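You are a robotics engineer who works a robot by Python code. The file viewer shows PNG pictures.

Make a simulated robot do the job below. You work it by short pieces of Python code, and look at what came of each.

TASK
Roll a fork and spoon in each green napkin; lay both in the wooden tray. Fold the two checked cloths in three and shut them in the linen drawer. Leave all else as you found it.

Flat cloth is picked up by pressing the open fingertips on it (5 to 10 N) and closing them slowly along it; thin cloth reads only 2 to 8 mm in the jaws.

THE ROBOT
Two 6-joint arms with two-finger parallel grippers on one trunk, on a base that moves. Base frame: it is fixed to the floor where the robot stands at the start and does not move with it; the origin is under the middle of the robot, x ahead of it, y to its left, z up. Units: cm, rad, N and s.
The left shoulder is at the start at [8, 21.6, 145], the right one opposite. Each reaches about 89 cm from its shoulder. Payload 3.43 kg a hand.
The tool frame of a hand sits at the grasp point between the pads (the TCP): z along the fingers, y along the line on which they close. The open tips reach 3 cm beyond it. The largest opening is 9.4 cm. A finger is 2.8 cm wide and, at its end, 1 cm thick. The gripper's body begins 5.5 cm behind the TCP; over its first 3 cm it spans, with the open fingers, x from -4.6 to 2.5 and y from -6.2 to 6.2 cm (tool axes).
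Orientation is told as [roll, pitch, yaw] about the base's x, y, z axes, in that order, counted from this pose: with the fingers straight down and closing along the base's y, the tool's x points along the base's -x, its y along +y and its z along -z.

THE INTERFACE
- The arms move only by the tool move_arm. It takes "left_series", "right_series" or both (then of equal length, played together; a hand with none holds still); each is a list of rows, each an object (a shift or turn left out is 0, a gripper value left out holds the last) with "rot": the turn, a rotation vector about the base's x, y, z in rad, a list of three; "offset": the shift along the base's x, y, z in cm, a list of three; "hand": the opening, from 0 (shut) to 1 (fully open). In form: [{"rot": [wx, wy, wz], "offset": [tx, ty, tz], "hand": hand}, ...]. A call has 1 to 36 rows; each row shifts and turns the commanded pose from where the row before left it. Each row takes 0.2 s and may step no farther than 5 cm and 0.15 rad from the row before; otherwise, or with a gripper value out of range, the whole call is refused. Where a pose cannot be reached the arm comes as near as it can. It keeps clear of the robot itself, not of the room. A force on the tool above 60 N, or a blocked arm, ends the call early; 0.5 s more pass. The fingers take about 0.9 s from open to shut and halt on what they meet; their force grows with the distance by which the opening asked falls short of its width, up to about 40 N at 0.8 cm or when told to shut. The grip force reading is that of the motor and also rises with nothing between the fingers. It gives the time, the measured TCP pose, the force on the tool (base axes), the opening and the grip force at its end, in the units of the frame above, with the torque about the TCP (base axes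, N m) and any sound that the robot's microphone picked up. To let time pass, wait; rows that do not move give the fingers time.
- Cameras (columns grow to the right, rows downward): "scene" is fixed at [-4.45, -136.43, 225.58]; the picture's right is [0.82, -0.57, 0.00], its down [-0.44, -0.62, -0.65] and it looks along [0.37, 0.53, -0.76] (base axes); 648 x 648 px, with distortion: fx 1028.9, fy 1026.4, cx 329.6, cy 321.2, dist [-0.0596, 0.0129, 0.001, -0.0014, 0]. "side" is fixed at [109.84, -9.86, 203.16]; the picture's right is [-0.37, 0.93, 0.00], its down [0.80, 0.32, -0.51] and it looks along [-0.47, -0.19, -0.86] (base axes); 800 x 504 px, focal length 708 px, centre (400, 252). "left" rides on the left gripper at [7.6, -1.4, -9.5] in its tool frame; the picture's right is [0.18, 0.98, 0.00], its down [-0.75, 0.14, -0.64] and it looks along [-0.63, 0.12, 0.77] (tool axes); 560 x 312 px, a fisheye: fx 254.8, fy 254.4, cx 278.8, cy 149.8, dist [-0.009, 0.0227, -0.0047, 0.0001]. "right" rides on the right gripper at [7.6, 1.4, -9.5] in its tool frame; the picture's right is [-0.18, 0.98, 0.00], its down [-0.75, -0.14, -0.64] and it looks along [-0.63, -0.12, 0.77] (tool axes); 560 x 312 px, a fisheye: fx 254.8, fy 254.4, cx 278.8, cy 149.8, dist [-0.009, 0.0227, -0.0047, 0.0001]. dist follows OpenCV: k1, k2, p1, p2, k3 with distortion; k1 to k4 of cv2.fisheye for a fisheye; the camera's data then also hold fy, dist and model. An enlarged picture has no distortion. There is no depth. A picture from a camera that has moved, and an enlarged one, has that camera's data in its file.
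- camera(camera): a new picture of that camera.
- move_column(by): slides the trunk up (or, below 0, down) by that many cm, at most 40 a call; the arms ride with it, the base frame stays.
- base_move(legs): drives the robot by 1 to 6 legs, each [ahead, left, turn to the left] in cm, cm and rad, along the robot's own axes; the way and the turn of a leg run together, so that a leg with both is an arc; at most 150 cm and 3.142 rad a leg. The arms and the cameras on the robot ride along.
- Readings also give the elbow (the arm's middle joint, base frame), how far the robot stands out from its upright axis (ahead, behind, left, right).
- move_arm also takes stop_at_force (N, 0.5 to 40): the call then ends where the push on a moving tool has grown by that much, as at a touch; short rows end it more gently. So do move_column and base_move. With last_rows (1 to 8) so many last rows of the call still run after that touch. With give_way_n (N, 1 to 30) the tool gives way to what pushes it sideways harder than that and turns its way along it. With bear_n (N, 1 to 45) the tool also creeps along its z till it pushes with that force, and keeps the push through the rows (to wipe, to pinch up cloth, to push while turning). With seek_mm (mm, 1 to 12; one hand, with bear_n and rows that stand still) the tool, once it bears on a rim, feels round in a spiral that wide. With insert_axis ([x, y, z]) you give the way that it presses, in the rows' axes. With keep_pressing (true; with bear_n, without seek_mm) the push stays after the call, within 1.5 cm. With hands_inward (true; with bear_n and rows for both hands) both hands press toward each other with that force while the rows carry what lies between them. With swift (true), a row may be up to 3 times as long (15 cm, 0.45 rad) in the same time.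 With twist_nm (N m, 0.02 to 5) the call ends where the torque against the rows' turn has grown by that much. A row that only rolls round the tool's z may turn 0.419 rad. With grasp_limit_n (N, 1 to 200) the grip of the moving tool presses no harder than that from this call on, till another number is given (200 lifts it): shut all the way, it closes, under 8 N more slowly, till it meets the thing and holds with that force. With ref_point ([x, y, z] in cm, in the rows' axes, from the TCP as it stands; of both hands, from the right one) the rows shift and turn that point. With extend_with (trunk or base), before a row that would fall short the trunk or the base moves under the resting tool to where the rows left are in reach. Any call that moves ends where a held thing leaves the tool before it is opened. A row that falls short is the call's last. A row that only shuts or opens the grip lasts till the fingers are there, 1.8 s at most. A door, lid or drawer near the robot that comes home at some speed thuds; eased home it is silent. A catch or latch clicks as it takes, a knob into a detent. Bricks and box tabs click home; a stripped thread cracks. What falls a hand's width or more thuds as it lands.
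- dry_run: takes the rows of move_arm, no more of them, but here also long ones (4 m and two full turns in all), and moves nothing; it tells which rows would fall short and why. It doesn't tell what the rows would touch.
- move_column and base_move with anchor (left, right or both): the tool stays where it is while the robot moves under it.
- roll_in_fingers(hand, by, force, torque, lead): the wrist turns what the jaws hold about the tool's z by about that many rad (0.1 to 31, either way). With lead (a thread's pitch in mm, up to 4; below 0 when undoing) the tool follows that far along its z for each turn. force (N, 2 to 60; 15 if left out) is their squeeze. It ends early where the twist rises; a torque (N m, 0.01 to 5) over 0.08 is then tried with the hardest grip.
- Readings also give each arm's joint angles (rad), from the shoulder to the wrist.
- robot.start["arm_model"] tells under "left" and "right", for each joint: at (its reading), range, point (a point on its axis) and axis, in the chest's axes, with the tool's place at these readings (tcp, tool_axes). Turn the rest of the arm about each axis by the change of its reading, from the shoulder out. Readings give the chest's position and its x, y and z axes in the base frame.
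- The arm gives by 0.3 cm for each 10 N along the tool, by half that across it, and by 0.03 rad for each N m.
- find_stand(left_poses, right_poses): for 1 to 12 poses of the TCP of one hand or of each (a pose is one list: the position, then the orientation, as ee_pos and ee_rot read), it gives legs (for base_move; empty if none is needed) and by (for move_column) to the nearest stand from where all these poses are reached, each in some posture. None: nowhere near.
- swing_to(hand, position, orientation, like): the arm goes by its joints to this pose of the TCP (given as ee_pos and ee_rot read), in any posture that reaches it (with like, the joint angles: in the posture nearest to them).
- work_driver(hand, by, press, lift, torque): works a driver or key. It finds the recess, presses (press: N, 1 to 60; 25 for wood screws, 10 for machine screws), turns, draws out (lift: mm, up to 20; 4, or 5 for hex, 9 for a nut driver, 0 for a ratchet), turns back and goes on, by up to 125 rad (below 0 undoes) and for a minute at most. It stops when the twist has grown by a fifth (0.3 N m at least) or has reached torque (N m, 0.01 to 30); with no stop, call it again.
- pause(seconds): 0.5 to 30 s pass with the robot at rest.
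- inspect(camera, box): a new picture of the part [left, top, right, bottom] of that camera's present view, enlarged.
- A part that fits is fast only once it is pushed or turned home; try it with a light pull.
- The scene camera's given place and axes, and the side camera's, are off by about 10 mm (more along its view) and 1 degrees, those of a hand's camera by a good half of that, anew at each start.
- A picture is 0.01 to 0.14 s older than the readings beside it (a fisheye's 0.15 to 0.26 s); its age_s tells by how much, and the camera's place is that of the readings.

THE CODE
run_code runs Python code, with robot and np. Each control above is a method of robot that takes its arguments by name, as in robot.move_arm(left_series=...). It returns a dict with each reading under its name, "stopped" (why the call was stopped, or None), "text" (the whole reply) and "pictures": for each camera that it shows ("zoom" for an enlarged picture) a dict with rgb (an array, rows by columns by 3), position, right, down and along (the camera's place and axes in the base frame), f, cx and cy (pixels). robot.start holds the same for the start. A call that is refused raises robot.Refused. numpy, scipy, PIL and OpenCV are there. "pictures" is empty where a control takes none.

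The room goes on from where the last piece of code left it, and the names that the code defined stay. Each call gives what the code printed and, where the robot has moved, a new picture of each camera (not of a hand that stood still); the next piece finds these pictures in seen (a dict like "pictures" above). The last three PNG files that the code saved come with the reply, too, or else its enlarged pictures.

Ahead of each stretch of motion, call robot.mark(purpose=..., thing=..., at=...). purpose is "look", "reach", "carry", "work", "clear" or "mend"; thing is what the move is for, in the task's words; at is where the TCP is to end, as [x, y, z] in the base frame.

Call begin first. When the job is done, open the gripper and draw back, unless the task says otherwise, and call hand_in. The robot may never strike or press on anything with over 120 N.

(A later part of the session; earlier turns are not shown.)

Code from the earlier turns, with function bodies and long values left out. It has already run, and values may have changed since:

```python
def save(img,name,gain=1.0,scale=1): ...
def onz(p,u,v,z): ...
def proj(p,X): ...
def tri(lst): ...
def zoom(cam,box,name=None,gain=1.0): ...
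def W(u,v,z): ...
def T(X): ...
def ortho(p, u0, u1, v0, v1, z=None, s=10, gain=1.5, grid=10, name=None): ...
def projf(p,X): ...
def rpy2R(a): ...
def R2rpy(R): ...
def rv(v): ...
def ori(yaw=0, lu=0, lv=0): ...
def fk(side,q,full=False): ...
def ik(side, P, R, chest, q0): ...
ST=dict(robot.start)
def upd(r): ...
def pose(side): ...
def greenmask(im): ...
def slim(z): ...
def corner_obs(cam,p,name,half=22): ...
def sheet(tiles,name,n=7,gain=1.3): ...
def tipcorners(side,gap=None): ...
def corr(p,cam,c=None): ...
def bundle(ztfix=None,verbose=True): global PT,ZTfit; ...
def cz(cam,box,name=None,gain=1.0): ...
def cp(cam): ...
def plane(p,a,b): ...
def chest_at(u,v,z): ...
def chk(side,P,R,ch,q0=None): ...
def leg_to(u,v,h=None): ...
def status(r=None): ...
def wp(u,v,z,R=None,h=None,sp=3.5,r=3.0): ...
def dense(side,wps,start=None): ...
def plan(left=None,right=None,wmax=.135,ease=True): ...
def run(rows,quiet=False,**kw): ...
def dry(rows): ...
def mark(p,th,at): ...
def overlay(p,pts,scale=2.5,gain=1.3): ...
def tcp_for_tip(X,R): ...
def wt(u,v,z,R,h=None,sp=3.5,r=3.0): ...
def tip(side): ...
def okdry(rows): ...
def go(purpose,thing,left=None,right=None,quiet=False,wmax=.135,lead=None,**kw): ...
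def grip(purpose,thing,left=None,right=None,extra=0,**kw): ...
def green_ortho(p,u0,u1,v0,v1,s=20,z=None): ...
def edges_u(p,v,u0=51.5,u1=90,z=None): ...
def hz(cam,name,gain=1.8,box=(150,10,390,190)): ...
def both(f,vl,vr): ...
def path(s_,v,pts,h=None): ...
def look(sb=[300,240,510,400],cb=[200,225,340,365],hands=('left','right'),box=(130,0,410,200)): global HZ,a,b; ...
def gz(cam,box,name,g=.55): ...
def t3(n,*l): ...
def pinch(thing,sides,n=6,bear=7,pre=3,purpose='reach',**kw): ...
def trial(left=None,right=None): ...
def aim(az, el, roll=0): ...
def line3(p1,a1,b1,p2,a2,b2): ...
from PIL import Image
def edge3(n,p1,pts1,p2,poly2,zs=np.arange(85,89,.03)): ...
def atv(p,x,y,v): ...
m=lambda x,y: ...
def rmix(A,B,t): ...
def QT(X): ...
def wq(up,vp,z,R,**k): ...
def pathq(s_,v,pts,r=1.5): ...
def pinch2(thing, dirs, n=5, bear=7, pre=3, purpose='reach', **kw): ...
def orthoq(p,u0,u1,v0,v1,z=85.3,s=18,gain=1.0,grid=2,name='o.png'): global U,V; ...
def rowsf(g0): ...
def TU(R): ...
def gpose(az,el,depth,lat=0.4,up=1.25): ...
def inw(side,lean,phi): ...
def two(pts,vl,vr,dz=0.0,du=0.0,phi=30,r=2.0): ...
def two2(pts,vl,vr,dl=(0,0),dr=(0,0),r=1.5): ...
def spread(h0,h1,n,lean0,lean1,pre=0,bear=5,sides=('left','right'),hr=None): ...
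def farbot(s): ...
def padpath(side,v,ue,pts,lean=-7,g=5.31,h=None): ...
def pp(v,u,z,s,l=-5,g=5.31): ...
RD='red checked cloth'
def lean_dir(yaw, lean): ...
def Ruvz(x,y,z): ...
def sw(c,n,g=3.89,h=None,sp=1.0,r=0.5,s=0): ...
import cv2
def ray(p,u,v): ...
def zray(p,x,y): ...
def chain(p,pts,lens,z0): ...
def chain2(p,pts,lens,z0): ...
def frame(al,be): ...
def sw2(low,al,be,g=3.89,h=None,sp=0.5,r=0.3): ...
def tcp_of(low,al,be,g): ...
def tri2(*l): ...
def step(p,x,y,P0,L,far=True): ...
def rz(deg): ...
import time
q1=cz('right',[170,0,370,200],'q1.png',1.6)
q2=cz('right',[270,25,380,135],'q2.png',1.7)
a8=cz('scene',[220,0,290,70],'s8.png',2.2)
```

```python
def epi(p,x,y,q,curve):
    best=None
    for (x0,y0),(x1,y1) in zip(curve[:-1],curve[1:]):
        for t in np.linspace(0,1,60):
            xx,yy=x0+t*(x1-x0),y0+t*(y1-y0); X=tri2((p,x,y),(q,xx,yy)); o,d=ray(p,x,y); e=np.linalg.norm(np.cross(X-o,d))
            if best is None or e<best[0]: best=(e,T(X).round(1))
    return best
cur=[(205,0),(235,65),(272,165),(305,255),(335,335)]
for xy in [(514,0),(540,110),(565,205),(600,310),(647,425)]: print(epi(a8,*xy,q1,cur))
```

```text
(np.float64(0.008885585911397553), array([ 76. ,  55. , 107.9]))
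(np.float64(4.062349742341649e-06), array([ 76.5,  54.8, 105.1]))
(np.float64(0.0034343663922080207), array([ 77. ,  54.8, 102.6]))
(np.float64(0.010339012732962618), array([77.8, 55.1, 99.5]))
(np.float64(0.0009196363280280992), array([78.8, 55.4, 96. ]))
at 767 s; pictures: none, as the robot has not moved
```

```python
mark('reach',RD,W(72,52,106.4))
r=upd(robot.base_move(legs=[leg_to(29.1,42)],anchor='left')); status(r)
time.sleep(1.5)
q2=cz('right',[230,10,380,160],'q2.png',1.7)
a8=cz('scene',[220,0,290,70],'s8.png',2.2)
```

```text
left uvz [ 73.33  59.08 126.9 ] dir [ 0.19 -0.93 -0.3 ] y [-0.03 -0.31  0.95] F [-1.4  0.9  0.5] gap 0.18 gF 15.9 q [  24.   18.  130.   91. -111. -129.]
right uvz [ 68.26  26.6  104.54] dir [ 0.38  0.91 -0.17] y [-0.92  0.39  0.  ] F [ 2.  -0.   0.3] gap 2.69 gF 0.0 q [ 29. -15. 116.  81. -98. -80.]
t 770.2 chest [ 29.6  42.4 141.4] hd -0.411
at 771 s; pictures: scene, right, side, q2.png, s8.png
```

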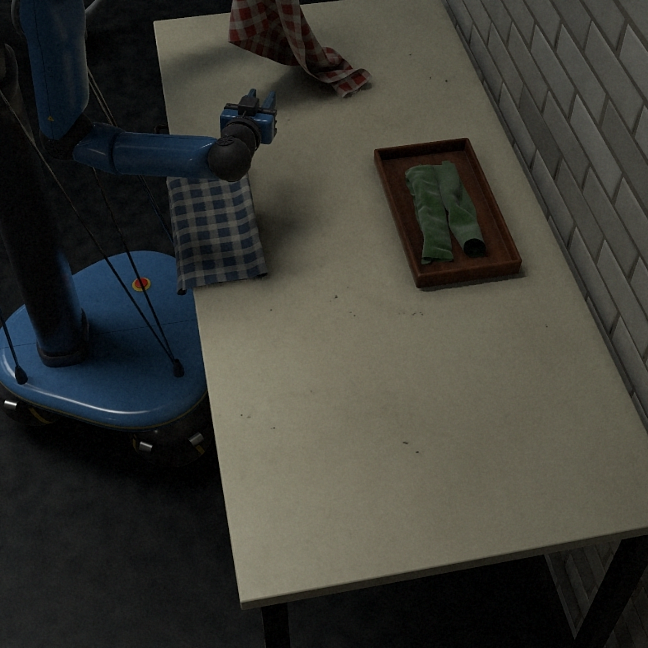

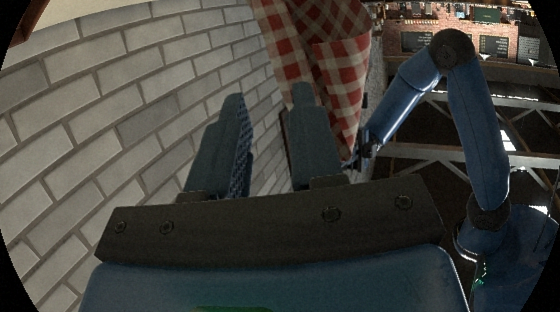

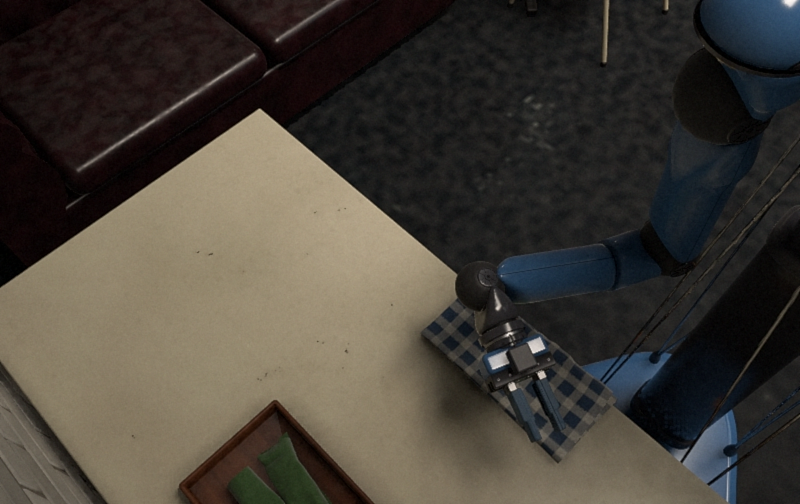

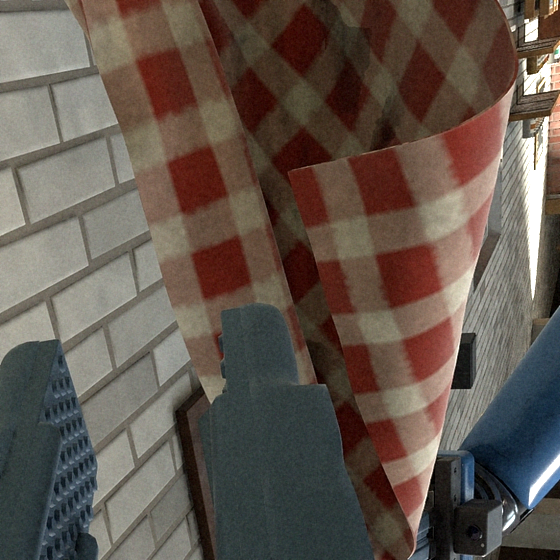

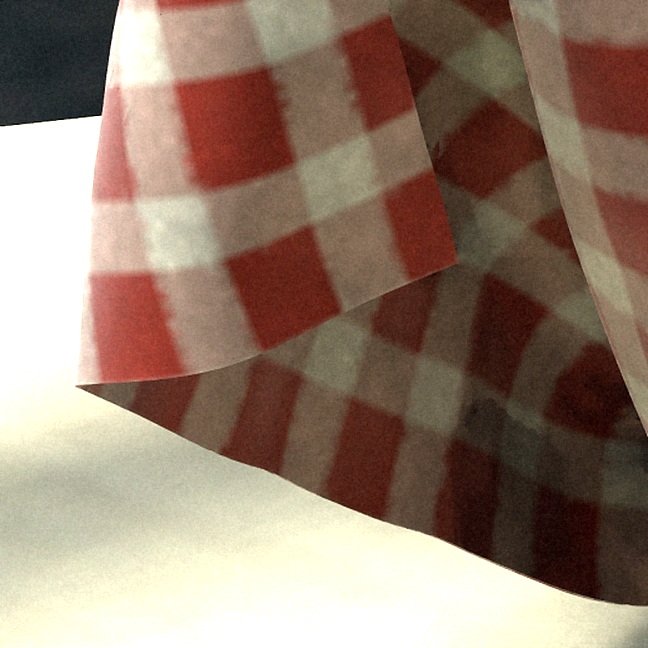

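```python
t3('corner',(q2,289,171),(a8,457,262))
t3('S2.3',(q2,305,228),(a8,432,168))
t3('S3.95',(q2,317,263),(a8,416,108))
t3('2.85,2.3',(q2,366,215),(a8,312,223))
t3('5.15,2.3',(q2,413,205),(a8,224,260))
t3('6.8,2.3',(q2,462,186),(a8,150,272))
```

```text
corner [ 74.   51.6 103.6] [0.02, 0.02]
S2.3 [ 73.6  51.8 106. ] [0.0, 0.0]
S3.95 [ 73.3  51.9 107.5] [0.03, 0.03]
2.85,2.3 [ 70.8  50.9 105.5] [0.01, 0.01]
5.15,2.3 [ 68.8  50.3 105.2] [0.06, 0.06]
6.8,2.3 [ 67.1  50.7 104.8] [0.02, 0.02]
at 771 s; pictures: none, as the robot has not moved
```

```python
az=np.radians(126); tt=np.array([np.cos(az),np.sin(az),0]); ss=np.array([np.sin(az),-np.cos(az),0])
E=np.array([73.55,51.8,106.3]); Fp=E-1.75*ss+1.7*tt
Rw=[wt(73.5,38,105.5,aim(100,6),h=0.45,sp=3.5),wt(*(Fp-5*tt),aim(125,3),h=0.5,sp=2.5,r=1.5),wt(*Fp,aim(126,3),h=0.5,sp=1.0)]
r=go('reach',RD,right=Rw)
q2=cz('right',[180,10,380,190],'q2.png',1.7)
a8=cz('scene',[220,0,300,80],'s8.png',2.0)
```

```text
left uvz [ 73.31  58.99 126.91] dir [ 0.19 -0.93 -0.3 ] y [-0.02 -0.31  0.95] F [-1.4  0.8  0.5] gap 0.18 gF 15.5 q [  24.   18.  130.   91. -111. -129.]
right uvz [ 72.88  49.65 106.41] dir [-0.59  0.81 -0.05] y [-0.81 -0.59 -0.  ] F [ 0.9 -3.5 -0.3] gap 4.67 gF 0.0 q [ -15.   22.   71.   88. -111.  -87.]
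t 774.4 chest [ 29.5  42.3 141.4] hd -0.411
  | right joints allow a turn about the tool's z of: [4.538, -1.396]
at 774 s; pictures: scene, right, side, q2.png, s8.png
```

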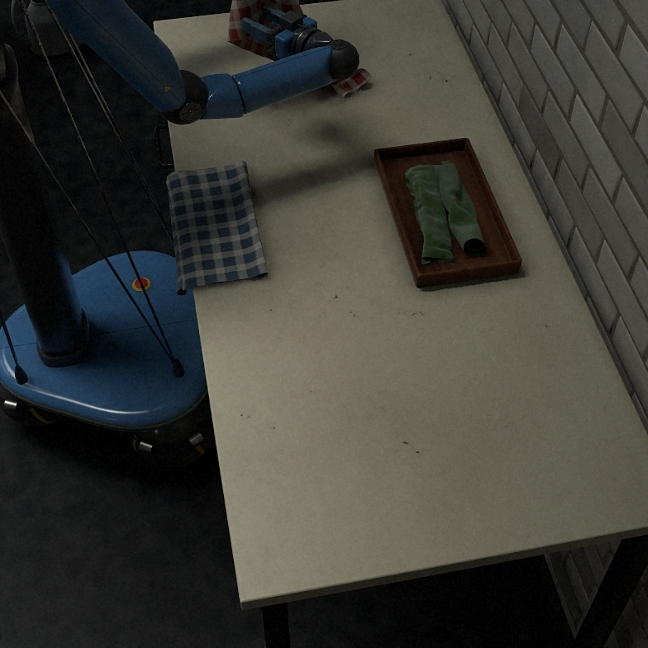

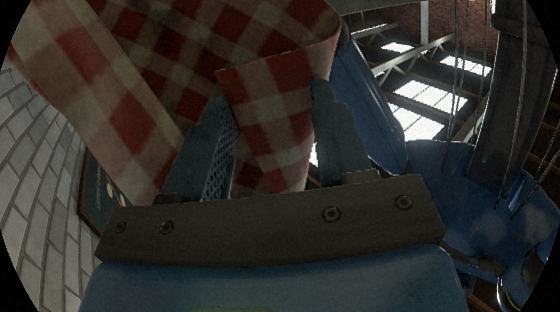

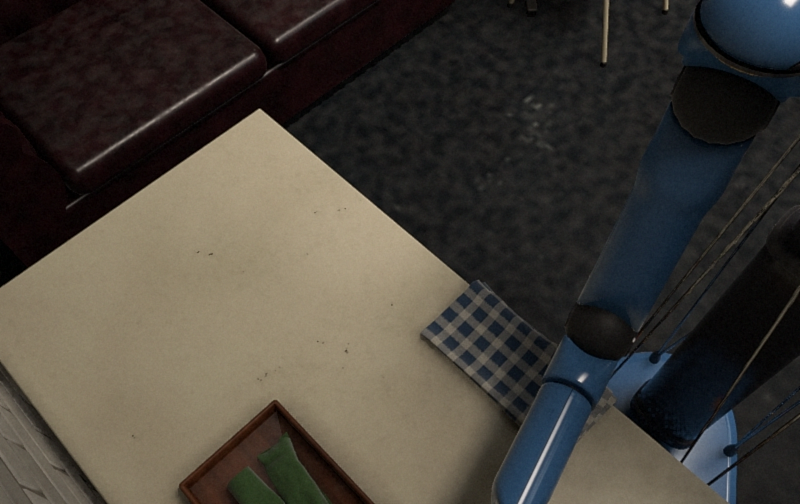

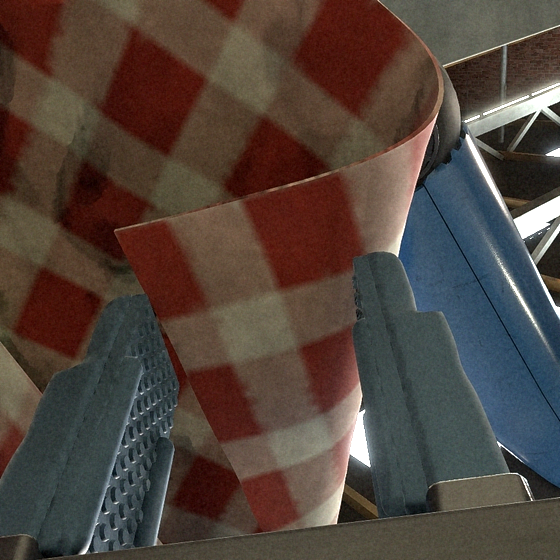

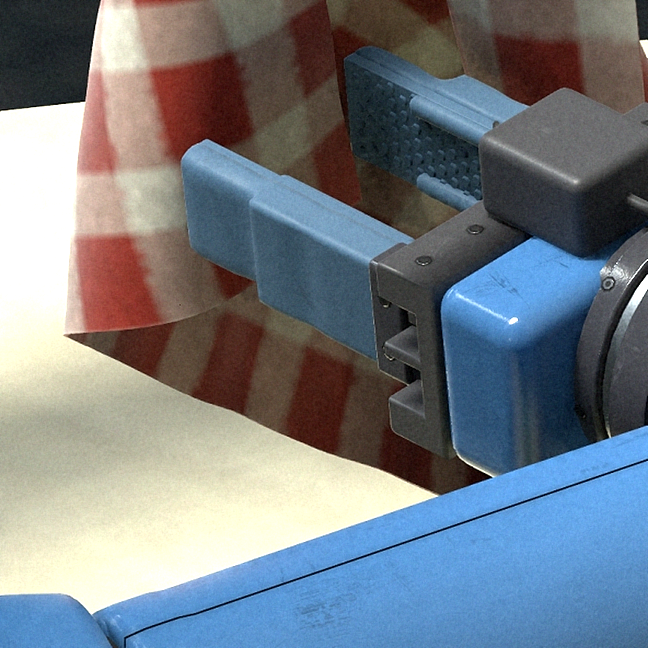

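```python
tp=tip('right'); print(tp)
def rel(X): d=T(X)-tp; return np.round([d@tt,d@ss,d[2]],2)
for n,l in dict(S395=((q2,190,368),(a8,336,92)),S625=((q2,224,442),(a8,327,18)),L515=((q2,241,197),(a8,222,307)),L68=((q2,338,168),(a8,150,326)),p68=((q2,352,268),(a8,133,238)),p285=((q2,255,365),(a8,255,125))).items():
    t3(n,*l); print('   t,s,z',rel(tri2(*l)))
```

```text
[ 71.12197799  52.0775835  106.25476506]
S395 [ 72.8  52.9 106.9] [0.01, 0.01]
   t,s,z [-0.25  1.83  0.69]
S625 [ 72.6  52.6 109.3] [0.0, 0.0]
   t,s,z [-0.39  1.51  3.02]
L515 [ 70.1  51.6 102.6] [1.02, 1.02]
   t,s,z [ 0.19 -1.1  -3.61]
L68 [ 68.   51.1 102.7] [0.9, 0.9]
   t,s,z [ 1.05 -3.08 -3.58]
p68 [ 67.8  51.3 105.1] [0.88, 0.88]
   t,s,z [ 1.28 -3.16 -1.11]
p285 [ 70.9  52.1 107.1] [0.47, 0.47]
   t,s,z [ 0.12 -0.13  0.8 ]
at 774 s; pictures: none, as the robot has not moved
```

```python
F2=Fp-1.1*ss+0.6*tt
r=go('reach',RD,right=[wt(*(Fp-1.0*ss),aim(126,3),h=0.75,sp=0.35,r=0.3),wt(*F2,aim(127,3),h=0.75,sp=0.4)])
time.sleep(1)
q2=cz('right',[180,10,380,190],'q2.png',1.7)
a8=cz('scene',[220,0,300,80],'s8.png',2.0)
```

```text
left uvz [ 73.32  59.   126.91] dir [ 0.19 -0.93 -0.3 ] y [-0.02 -0.31  0.95] F [-1.3  0.8  0.6] gap 0.18 gF 15.8 q [  24.   18.  130.   91. -111. -129.]
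right uvz [ 71.73  49.54 106.5 ] dir [-0.6   0.8  -0.05] y [-0.8 -0.6 -0. ] F [ 1.  -3.   0.9] gap 6.97 gF 0.0 q [ -15.   21.   74.   89. -112.  -87.]
t 775.8 chest [ 29.5  42.3 141.4] hd -0.411
  | right joints allow a turn about the tool's z of: [4.363, -1.396]
at 776 s; pictures: scene, right, side, q2.png, s8.png
```

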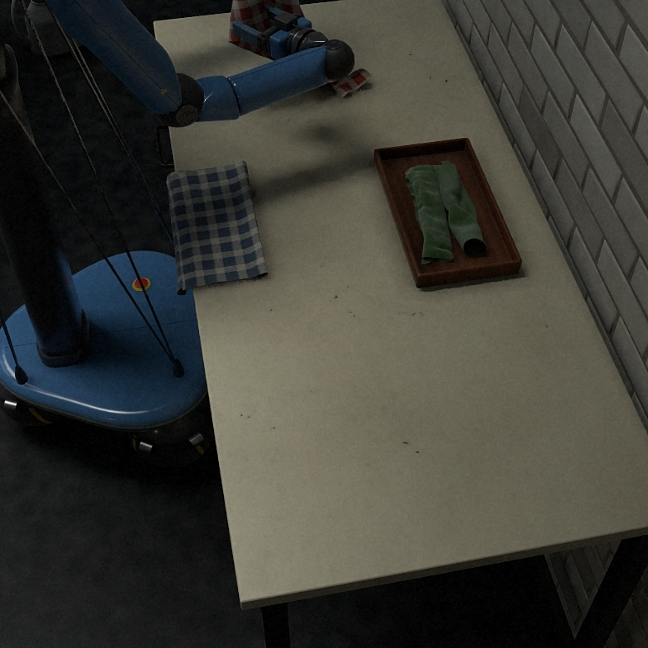

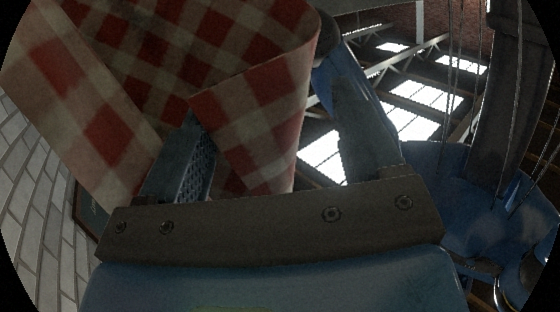

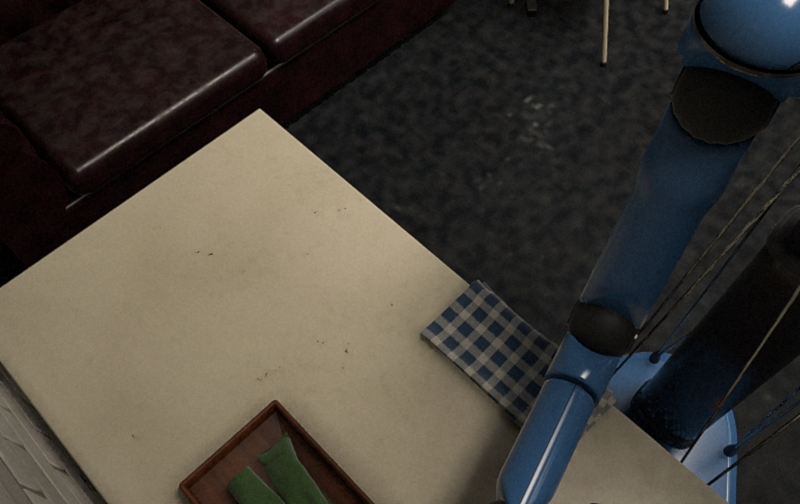

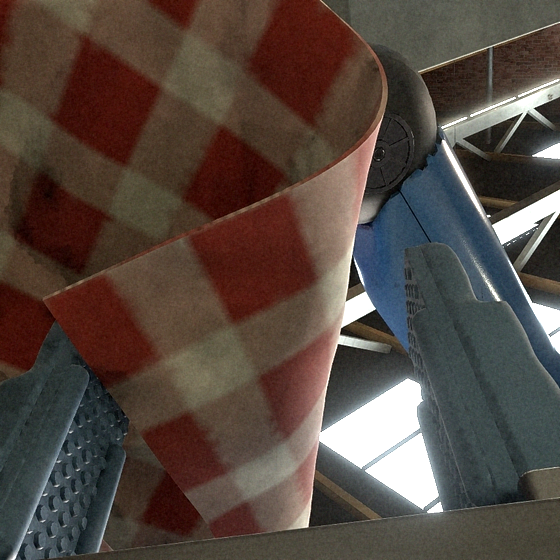

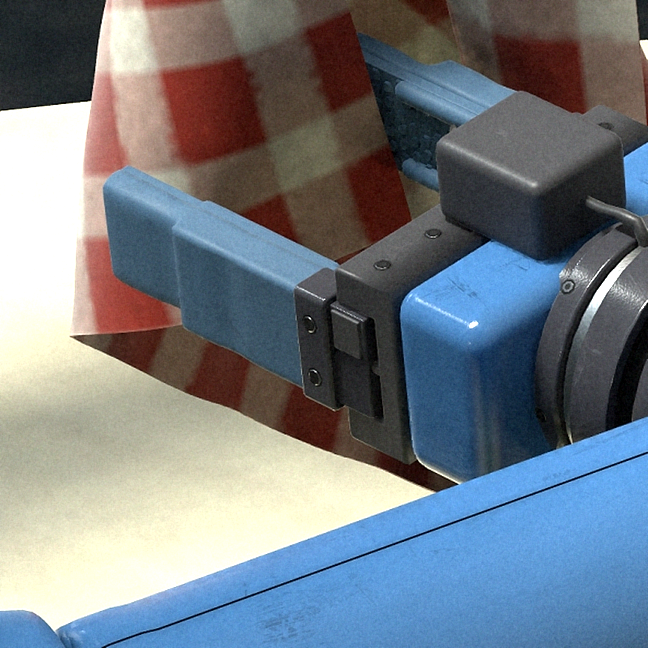

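```python
F3=F2-2.7*ss-0.4*tt
r=go('reach',RD,right=[wt(*F3,aim(125,3),h=0.56,sp=0.45)])
time.sleep(0.5)
q2=cz('right',[180,10,380,190],'q2.png',1.7)
a8=cz('scene',[200,0,290,90],'s8.png',2.0)
```

```text
left uvz [ 73.32  58.99 126.9 ] dir [ 0.19 -0.93 -0.3 ] y [-0.02 -0.31  0.95] F [-1.3  1.   0.4] gap 0.18 gF 15.9 q [  24.   18.  130.   91. -111. -129.]
right uvz [ 69.65  47.63 106.41] dir [-0.58  0.81 -0.05] y [-0.82 -0.58 -0.  ] F [ 1.2 -0.6  0. ] gap 5.38 gF 0.0 q [ -13.   15.   81.   89. -112.  -84.]
t 777.9 chest [ 29.5  42.3 141.4] hd -0.411
  | right joints allow a turn about the tool's z of: [4.363, -1.396]
at 778 s; pictures: scene, right, side, q2.png, s8.png
```

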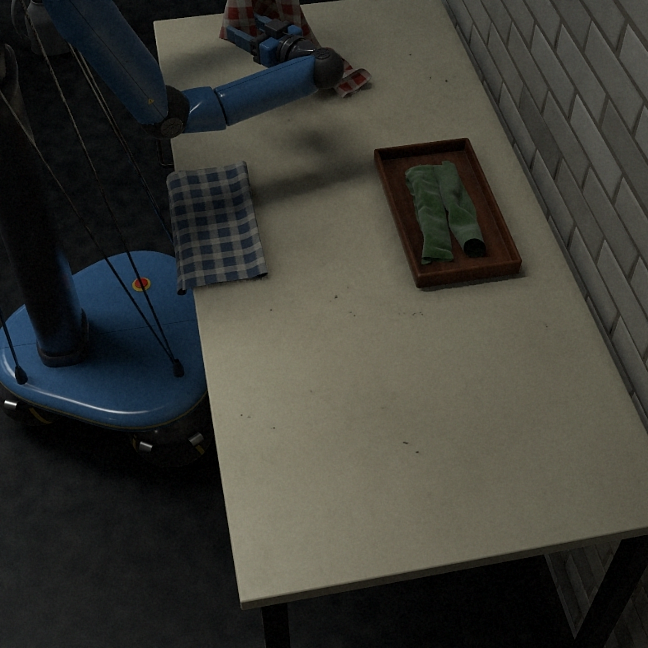

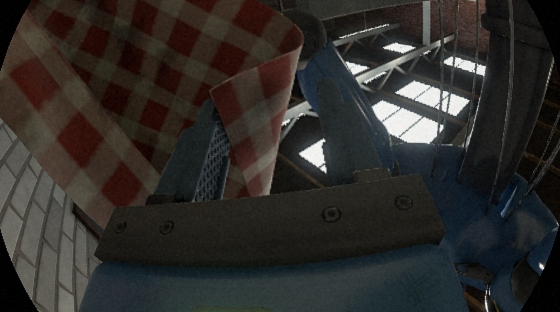

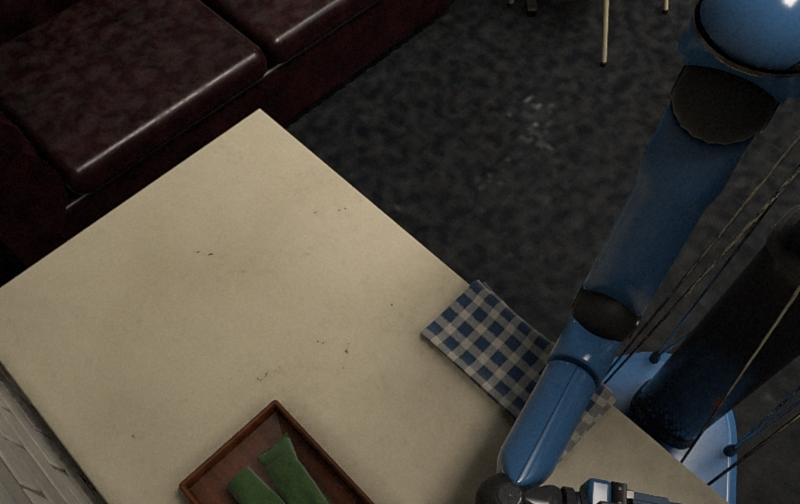

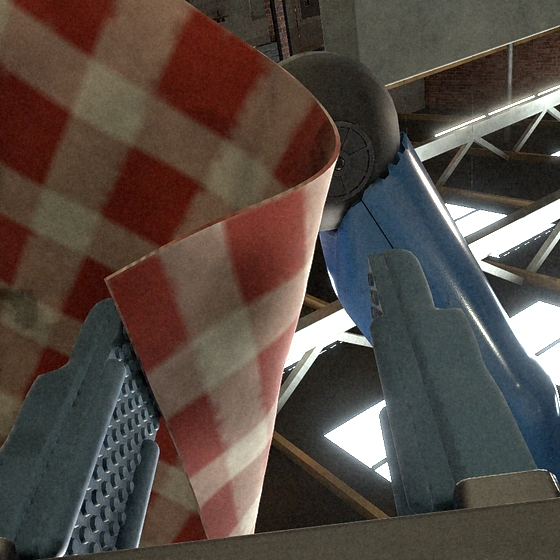

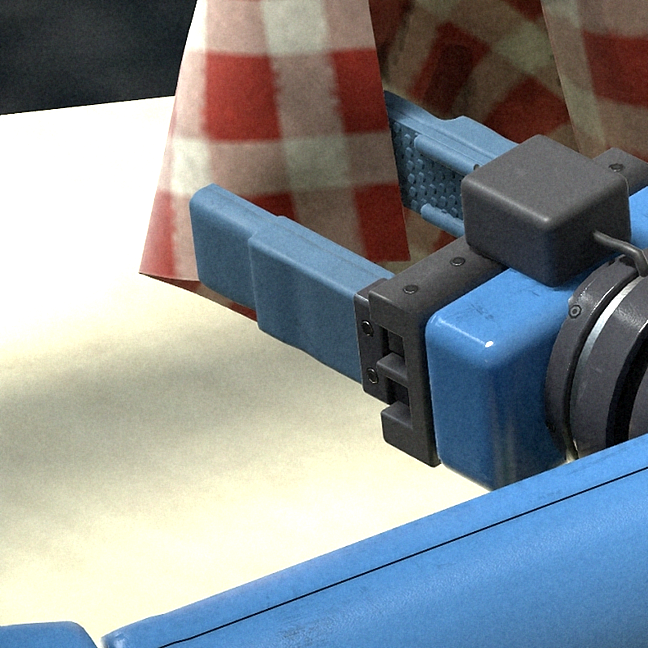

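```python
tp=tip('right'); az=np.radians(125); tt=np.array([np.cos(az),np.sin(az),0]); ss=np.array([np.sin(az),-np.cos(az),0])
for n,l in dict(corner=((q2,106,278),(a8,410,259)),S23=((q2,145,385),(a8,396,170)),L12=((q2,158,250),(a8,368,263)),p12=((q2,183,350),(a8,355,180)),p285=((q2,235,305),(a8,296,186)),q285=((q2,250,375),(a8,287,132))).items():
    X=tri2(*l); o,d=ray(*l[0]); print(n,'t,s,z',rel(X),np.linalg.norm(np.cross(X-o,d)).round(2))
```

```text
corner t,s,z [-2.32  2.3  -2.68] 0.02
S23 t,s,z [-1.86  2.45  0.  ] 0.03
L12 t,s,z [-1.52  1.4  -2.76] 0.03
p12 t,s,z [-1.06  1.6  -0.29] 0.04
p285 t,s,z [ 0.23  0.44 -0.55] 0.0
q285 t,s,z [0.19 0.37 1.34] 0.12
at 778 s; pictures: none, as the robot has not moved
```

```python
F4=F3+1.0*ss+0.25*tt
r=go('reach',RD,right=[wt(*F4,aim(125,3),h=0.0,sp=0.14),wt(*F4,aim(125,3),h=0.0)],grasp_limit_n=18)
q2=cz('right',[180,10,380,190],'q2.png',1.7)
a8=cz('scene',[200,0,290,90],'s8.png',2.0)
```

```text
left uvz [ 73.32  59.   126.91] dir [ 0.19 -0.93 -0.3 ] y [-0.02 -0.31  0.95] F [-1.4  0.9  0.4] gap 0.18 gF 15.5 q [  24.   18.  130.   91. -111. -129.]
right uvz [ 70.38  48.43 106.49] dir [-0.57  0.82 -0.05] y [-0.82 -0.57  0.  ] F [-0.9 -0.9  1. ] gap 0.21 gF 16.2 q [ -14.   17.   80.   89. -111.  -84.]
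t 781.8 chest [ 29.5  42.3 141.4] hd -0.411
  | right joints allow a turn about the tool's z of: [4.363, -1.396]
at 782 s; pictures: scene, right, side, q2.png, s8.png
```

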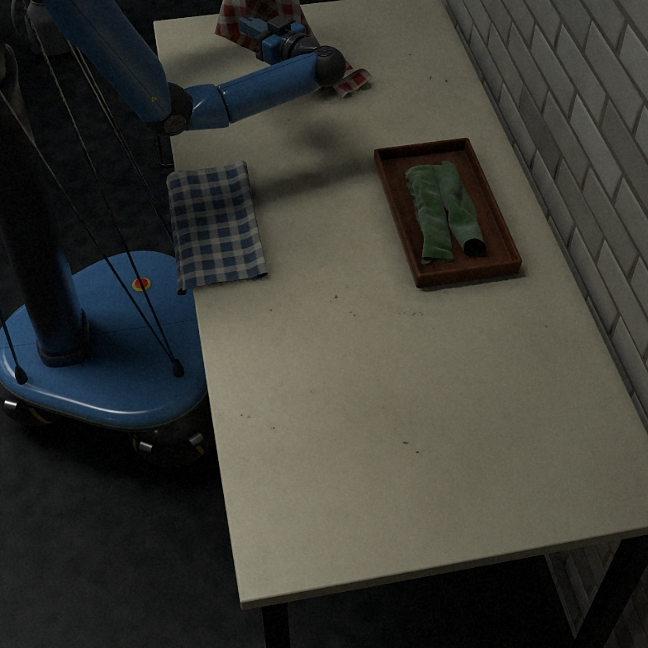

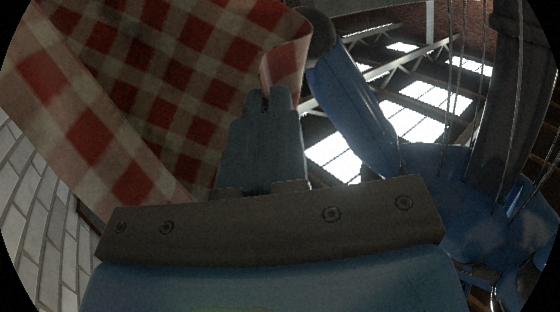

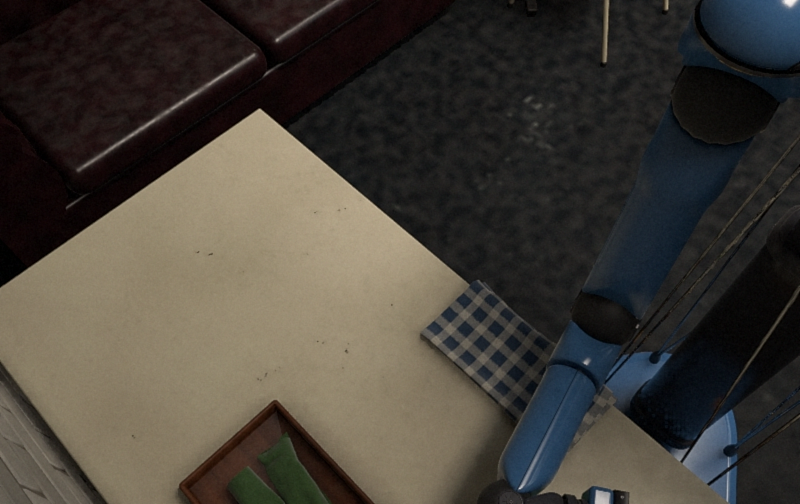

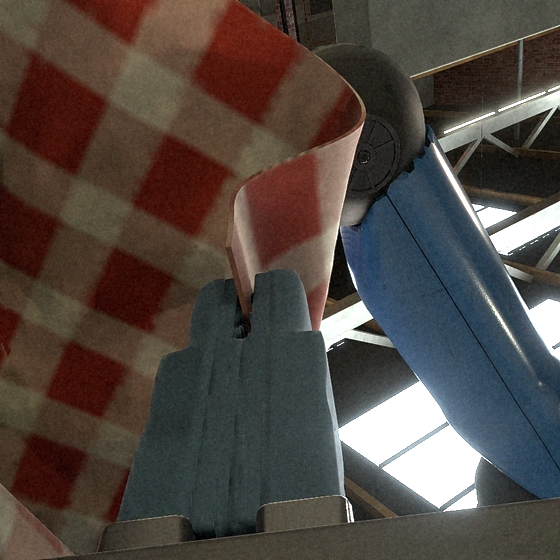

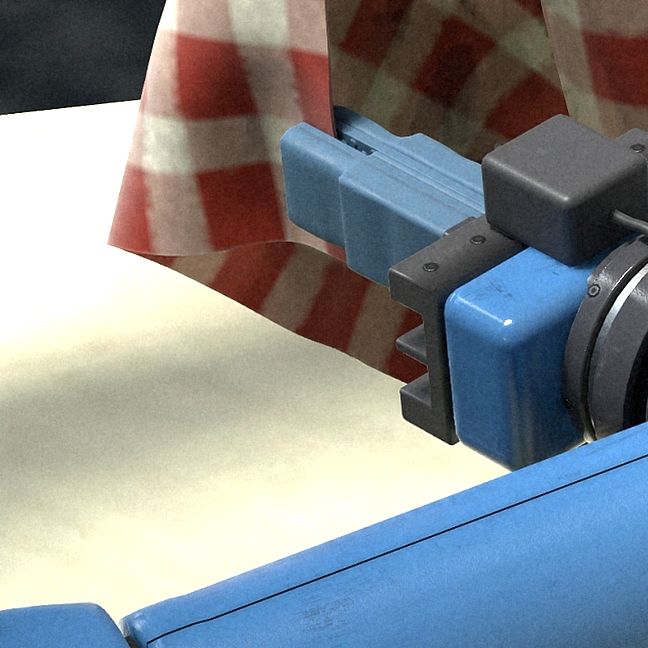

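```python
keys=[(47,134,80),(60,124,65),(86,101,60),(86,101,45),(68,86.5,45),(50,85,70),(31,90,25),(31,90,10),(48,101,15),(55,98,0),(64,87.2,-10)]
for bu in (-3,-6,-9):
  for tz in (141.4,133,126):
    c_=chest_at(bu,54,tz); out=[]
    for u_,z_,ln in keys:
        R=ori(-90,ln); q,e,el_=chk('left',W(u_,66,z_)-3*R[:,2],R,c_); wu=u_-25*np.sin(np.radians(ln))-bu
        out.append('%4.1f/%3d%s'%(e,q[4],'!' if wu<23 else ' '))
    print(bu,tz,' '.join(out))
```

```text
-3 141.4  4.7/-88   0.0/-85   0.0/-22   0.8/-31   0.0/-43   0.0/-22   0.0/-82   0.0/-101   0.0/-114   0.1/-115   1.9/-77 
-3 133  4.1/-112   0.0/-99   0.0/-40   0.0/-52   0.0/-58   0.0/-29   0.0/-99   0.8/-115   4.1/-115   4.8/-115   0.0/-96 
-3 126  2.5/-115   0.0/-109   0.0/-50   0.0/-62   0.0/-70   0.0/-39   2.6/-115   4.5/-115   7.6/-115   8.4/-115   0.0/-110 
-6 141.4  2.4/-87   0.0/-83   2.0/-14   3.4/-29   0.0/-40   0.0/-20   0.0/-83   0.0/-102   0.0/-112   0.0/-112   3.8/-73 
-6 133  2.0/-107   0.0/-96   0.0/-30   1.2/-37   0.0/-55   0.0/-28   0.0/-100   0.9/-115   3.5/-115   3.5/-115   1.5/-85 
-6 126  0.6/-115   0.0/-105   0.0/-43   0.2/-45   0.0/-67   0.0/-38   0.8/-115   4.6/-115   6.9/-115   7.1/-115   0.1/-93 
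-9 141.4  0.0/-86   0.0/-80   4.7/-13   6.0/-27   0.0/-35   0.0/-18   0.0/-84   0.0/-102   0.0/-110   0.0/-108   5.8/-70 
-9 133  0.0/-103   0.0/-92   1.9/-20   3.8/-34   0.0/-52   0.0/-27   0.0/-100   0.8/-115   2.7/-115   1.9/-115   3.5/-81 
-9 126  0.0/-113   0.0/-101   0.2/-26   2.7/-41   0.0/-64   0.0/-37   0.2/-115   4.5/-115   6.1/-115   5.5/-115   2.2/-89
at 782 s; pictures: none, as the robot has not moved
```

```python
Lw=[wt(77,59,129,rz(-55)@ori(-94,73),sp=2.5),wt(81,62.5,133,rz(-28)@ori(-92,75),sp=2.5),wt(84,64.5,137,rz(-8)@ori(-90,76),sp=2.5),wt(85,65,139.5,ori(-90,76),sp=2.5)]
Rw=[wt(72,49.5,110.3,rz(88)@ori(14,85),sp=2.5),wt(78,46.2,119,rz(48)@ori(42,81),sp=2.5),wt(83,43.5,131,rz(16)@ori(74,78),sp=2.5),wt(85,42.6,139.5,ori(90,76),sp=2.5)]
print(np.round(TU(aim(125,3)),2)); print(np.round(TU(rz(125)@ori(0,87)),2))
print(trial(Lw,Rw))
r=go('carry',RD,left=Lw,right=Rw)
time.sleep(2)
a7=cz('scene',[250,0,430,180],'s7.png',1.8)
```

```text
[[ 0.03 -0.04 -1.  ]
 [-0.82 -0.57  0.  ]
 [-0.57  0.82 -0.05]]
[[ 0.03 -0.04 -1.  ]
 [-0.82 -0.57  0.  ]
 [-0.57  0.82 -0.05]]
(21, 'left hand would fall short: row 10, 11, 12, 13, 14, 15, 16, 17, 19, 20 (row 10: joint 3 at its end (1 is at the shoulder); short by 0.4 cm and 0.035 rad; no clear posture reaches the last pose from here; it does with the base -7.1 cm ahead and 7.1 to the left;')
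Traceback (most recent call last):
  File "code315", line 5, in <module>
    r=go('carry',RD,left=Lw,right=Rw)
  File "code14", line 9, in go
    rows=plan(left,right,wmax); okdry(rows)
                                ~~~~~^^^^^^
  File "code14", line 6, in okdry
    if 'short' in r['text'] and 'would fall short' in r['text']: raise RuntimeError(r['text'])
                                                                 ^^^^^^^^^^^^^^^^^^^^^^^^^^^^^
RuntimeError: left hand would fall short: row 10, 11, 12, 13, 14, 15, 16, 17, 19, 20 (row 10: joint 3 at its end (1 is at the shoulder); short by 0.4 cm and 0.035 rad; no clear posture reaches the last pose from here; it does with the base -7.1 cm ahead and 7.1 to the left; it does with the tool turned by [0.122, -0.052, 0.506] rad about the base axes; with extend_with the robot looks for a place from which the rows are in reach)
at 782 s; pictures: scene, side
```

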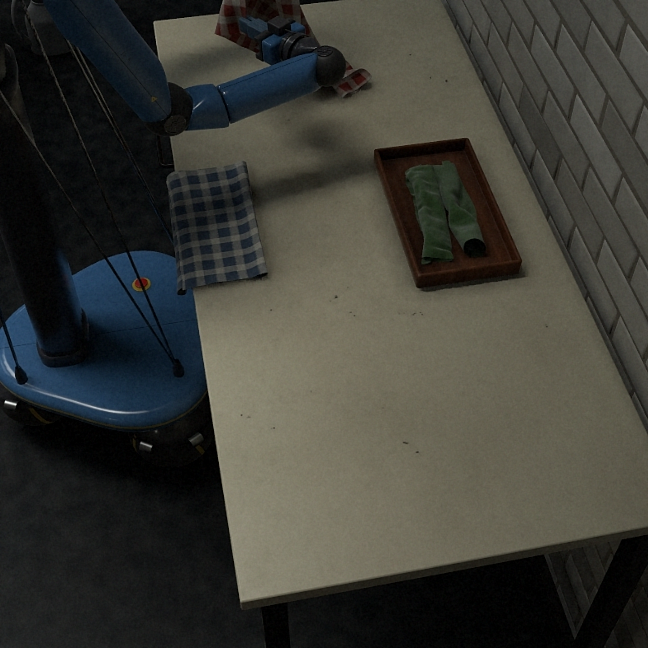

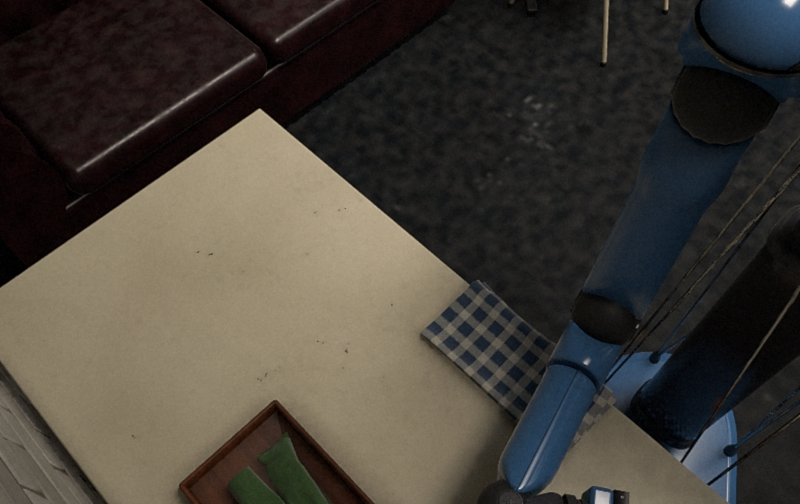

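```python
Lw=[wt(79,57.5,129,rz(-56)@ori(-94,73),sp=2.5),wt(85,59,133,rz(-30)@ori(-92,75),sp=2.5),wt(88,60.3,137,rz(-9)@ori(-90,76),sp=2.5),wt(88.5,60.5,139.5,ori(-90,76),sp=2.5)]
Rw=[wt(74,48,110.3,rz(88)@ori(14,85),sp=2.5),wt(82,42.7,119,rz(48)@ori(42,81),sp=2.5),wt(87,39.2,131,rz(16)@ori(74,78),sp=2.5),wt(88.5,38.0,139.5,ori(90,76),sp=2.5)]
print(trial(Lw,Rw))
r=go('carry',RD,left=Lw,right=Rw)
time.sleep(2)
a7=cz('scene',[250,0,430,180],'s7.png',1.8)
```

```text
(21, 'every row is in reach')
left uvz [ 85.61  60.49 140.25] dir [ 0.97  0.   -0.24] y [ 0.24 -0.    0.97] F [-1.2  0.7  2. ] gap 0.18 gF 15.8 q [  -7.   34.  144.   -7. -102.  -90.]
right uvz [ 85.58  37.98 140.31] dir [ 0.97  0.   -0.25] y [-0.25 -0.   -0.97] F [1.1 2.8 1.2] gap 0.21 gF 16.5 q [-32.  36. 135. -31. -97. -86.]
t 786.7 chest [ 29.5  42.3 141.4] hd -0.411
  | left joints allow a turn about the tool's z of: [1.396, -4.538]
  | right joints allow a turn about the tool's z of: [4.363, -1.396]
at 789 s; pictures: scene, right, left, side, s7.png
```

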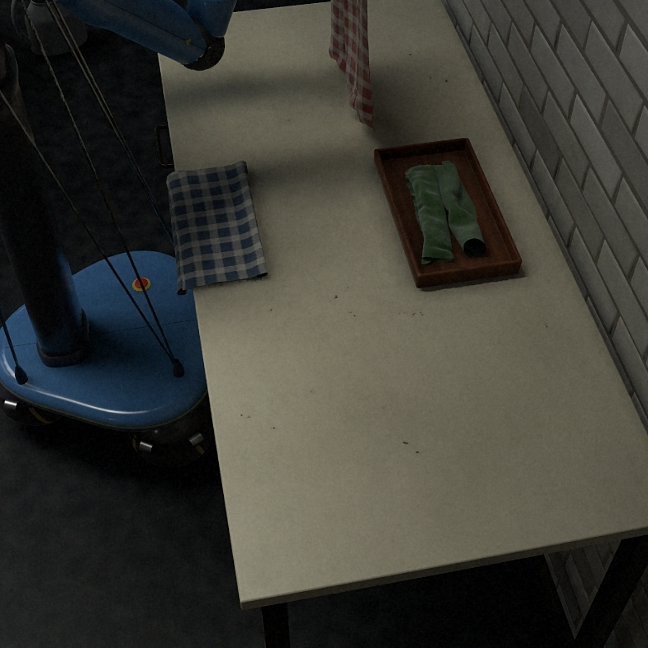

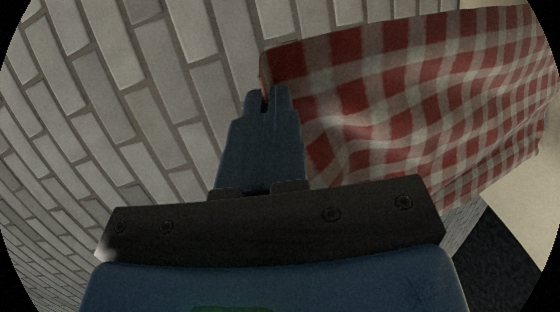

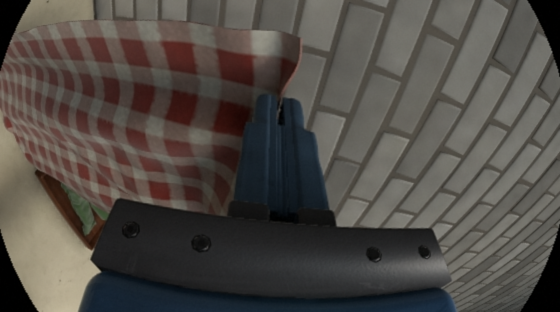

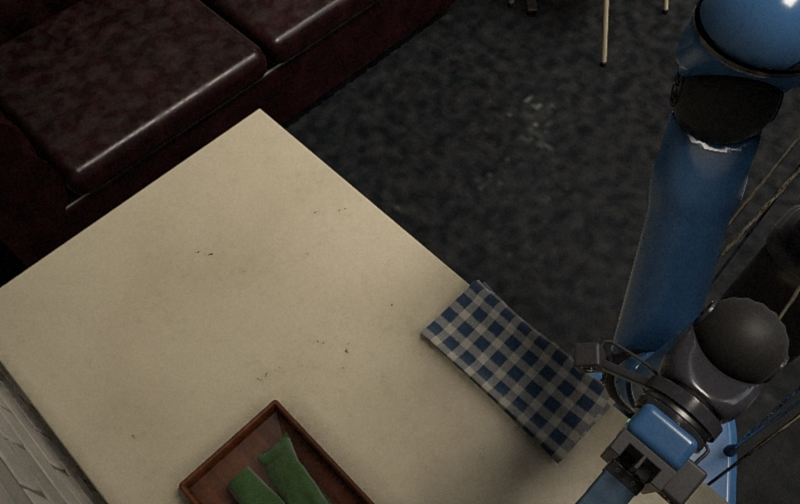

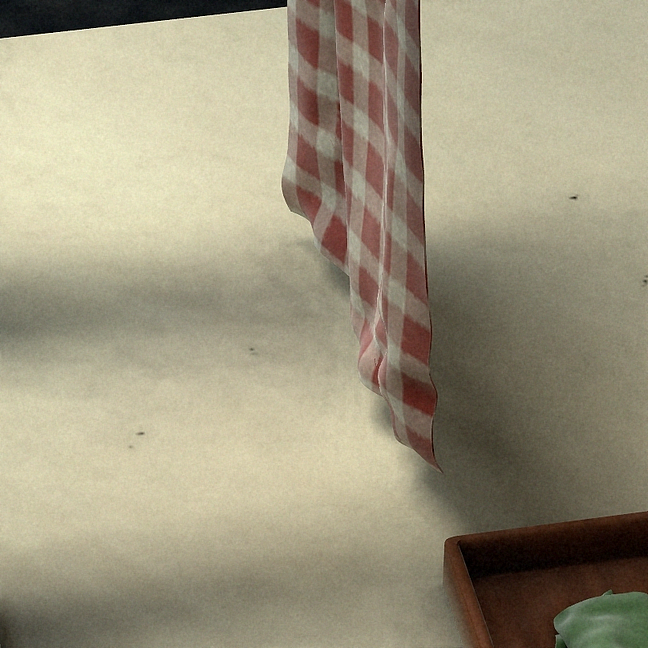

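```python
q1=cz('right',[440,0,560,200],'q1.png',1.5)
p6=cz('left',[0,10,140,170],'l6.png',1.5)
q2=cz('right',[230,0,470,200],'q2.png',1.6)
```

```text
at 790 s; pictures: q1.png, l6.png, q2.png
```

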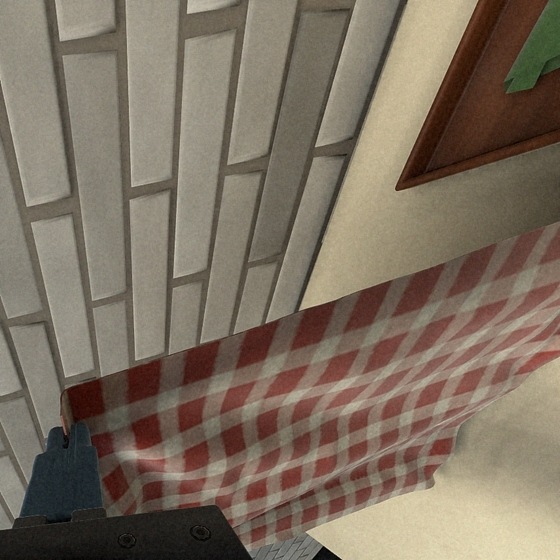

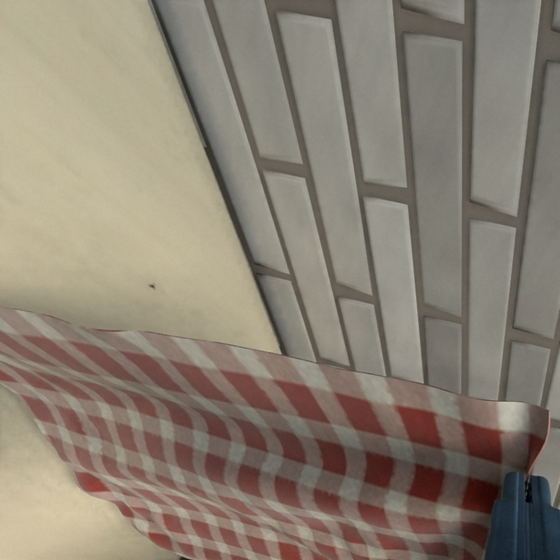

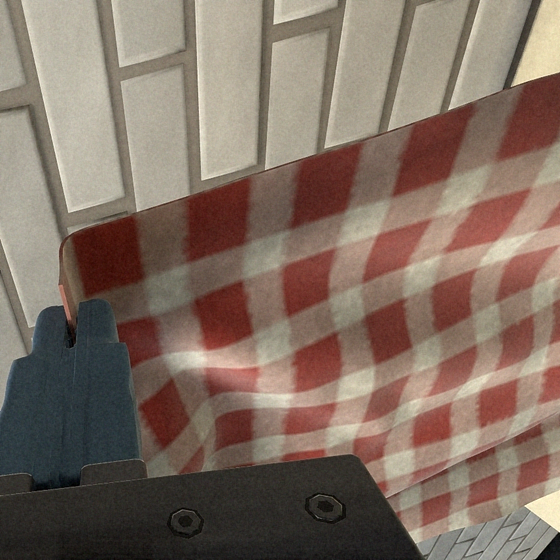

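```python
a7=cz('scene',[320,45,390,140],'s7.png',1.8)
q1=cz('right',[500,110,560,180],'q1.png',1.6)
p6=cz('left',[0,100,70,190],'l6.png',1.6)
```

```text
at 790 s; pictures: s7.png, q1.png, l6.png
```

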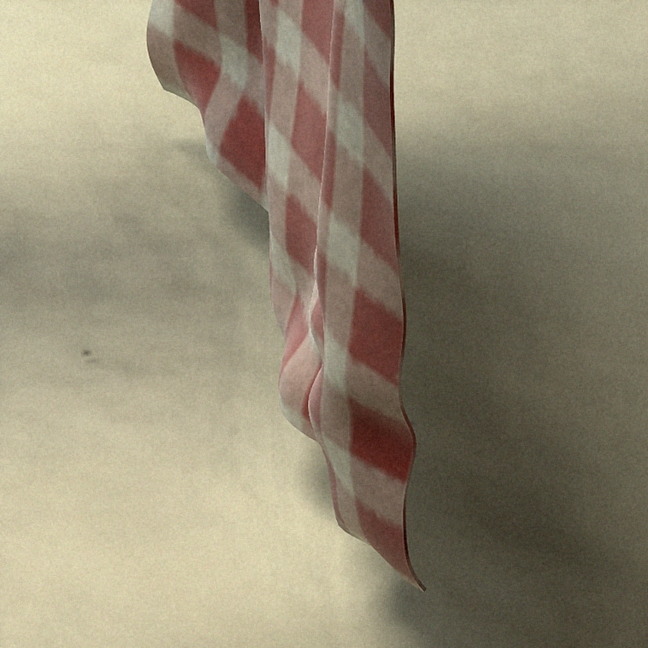

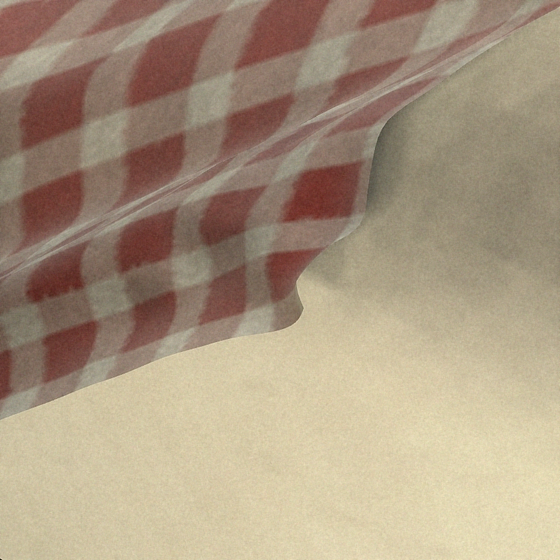

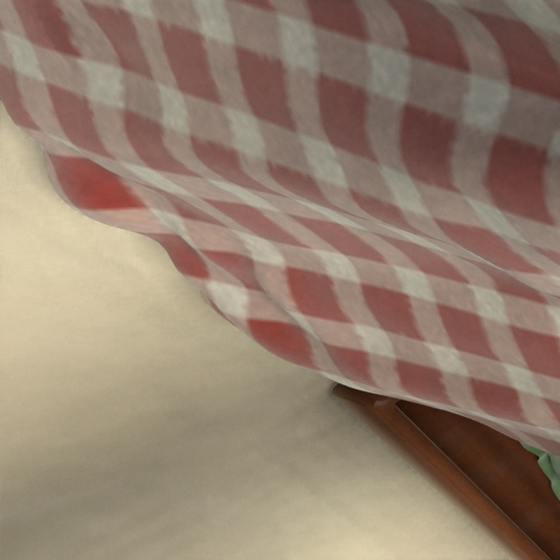

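```python
t3('BL',(a7,163,90),(q1,301,312))
t3('BR',(a7,426,590),(p6,335,378))
t3('hem red2',(a7,215,162),(q1,366,213))
for x,y in [(426,590),(340,527),(283,410),(268,215),(163,90)]: print([T(onz(a7,x,y,z)).round(1) for z in (86,87,88)])
```

```text
BL [89.2 62.4 86.6] [0.1, 0.1]
BR [90.8 31.6 90. ] [0.3, 0.3]
hem red2 [89.8 56.8 87.6] [0.09, 0.09]
[array([92.3, 36.3, 86. ]), array([92. , 35.1, 87. ]), array([91.7, 34. , 88. ])]
[array([90.3, 39.8, 86. ]), array([90. , 38.6, 87. ]), array([89.8, 37.4, 88. ])]
[array([89.8, 45.8, 86. ]), array([89.5, 44.6, 87. ]), array([89.2, 43.3, 88. ])]
[array([91.3, 55.8, 86. ]), array([91. , 54.5, 87. ]), array([90.8, 53.2, 88. ])]
[array([89.3, 63.2, 86. ]), array([89. , 61.8, 87. ]), array([88.7, 60.5, 88. ])]
at 790 s; pictures: none, as the robot has not moved
```

```python
pc=cp('side'); ps=cp('scene')
def drawfoot(p,cent,name,g=1.8):
    im=np.clip(p['rgb']*g,0,255).astype(np.uint8).copy()
    for (u_,v_) in cent:
        pts=np.array([projf(p,W(u_+36*np.cos(t),v_+36*np.sin(t),0))[0] for t in np.linspace(0,2*np.pi,50)])
        cv2.polylines(im,[pts.astype(np.int32)],True,(255,255,0),1)
    Image.fromarray(im).save(name)
drawfoot(pc,[(-10.5,51),(-28,52)],'f1.png'); drawfoot(ps,[(-10.5,51),(-28,52)],'f2.png')
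print({k:v for k,v in ST.items() if 'stand' in k or 'out' in k or 'ahead' in k})
```

```text
{'stands out': [59.0, 41.0, 34.0, 35.0], 'left hand out of reach, approached as far as the arm can': 'row 2 (row 2: joint 5 at its end (1 is at the shoulder); short by 3.1 cm and 0.122 rad)', "left joints allow a turn about the tool's z of": [1.396, -4.538], "right joints allow a turn about the tool's z of": [4.363, -1.396]}
at 790 s; pictures: f1.png, f2.png
```

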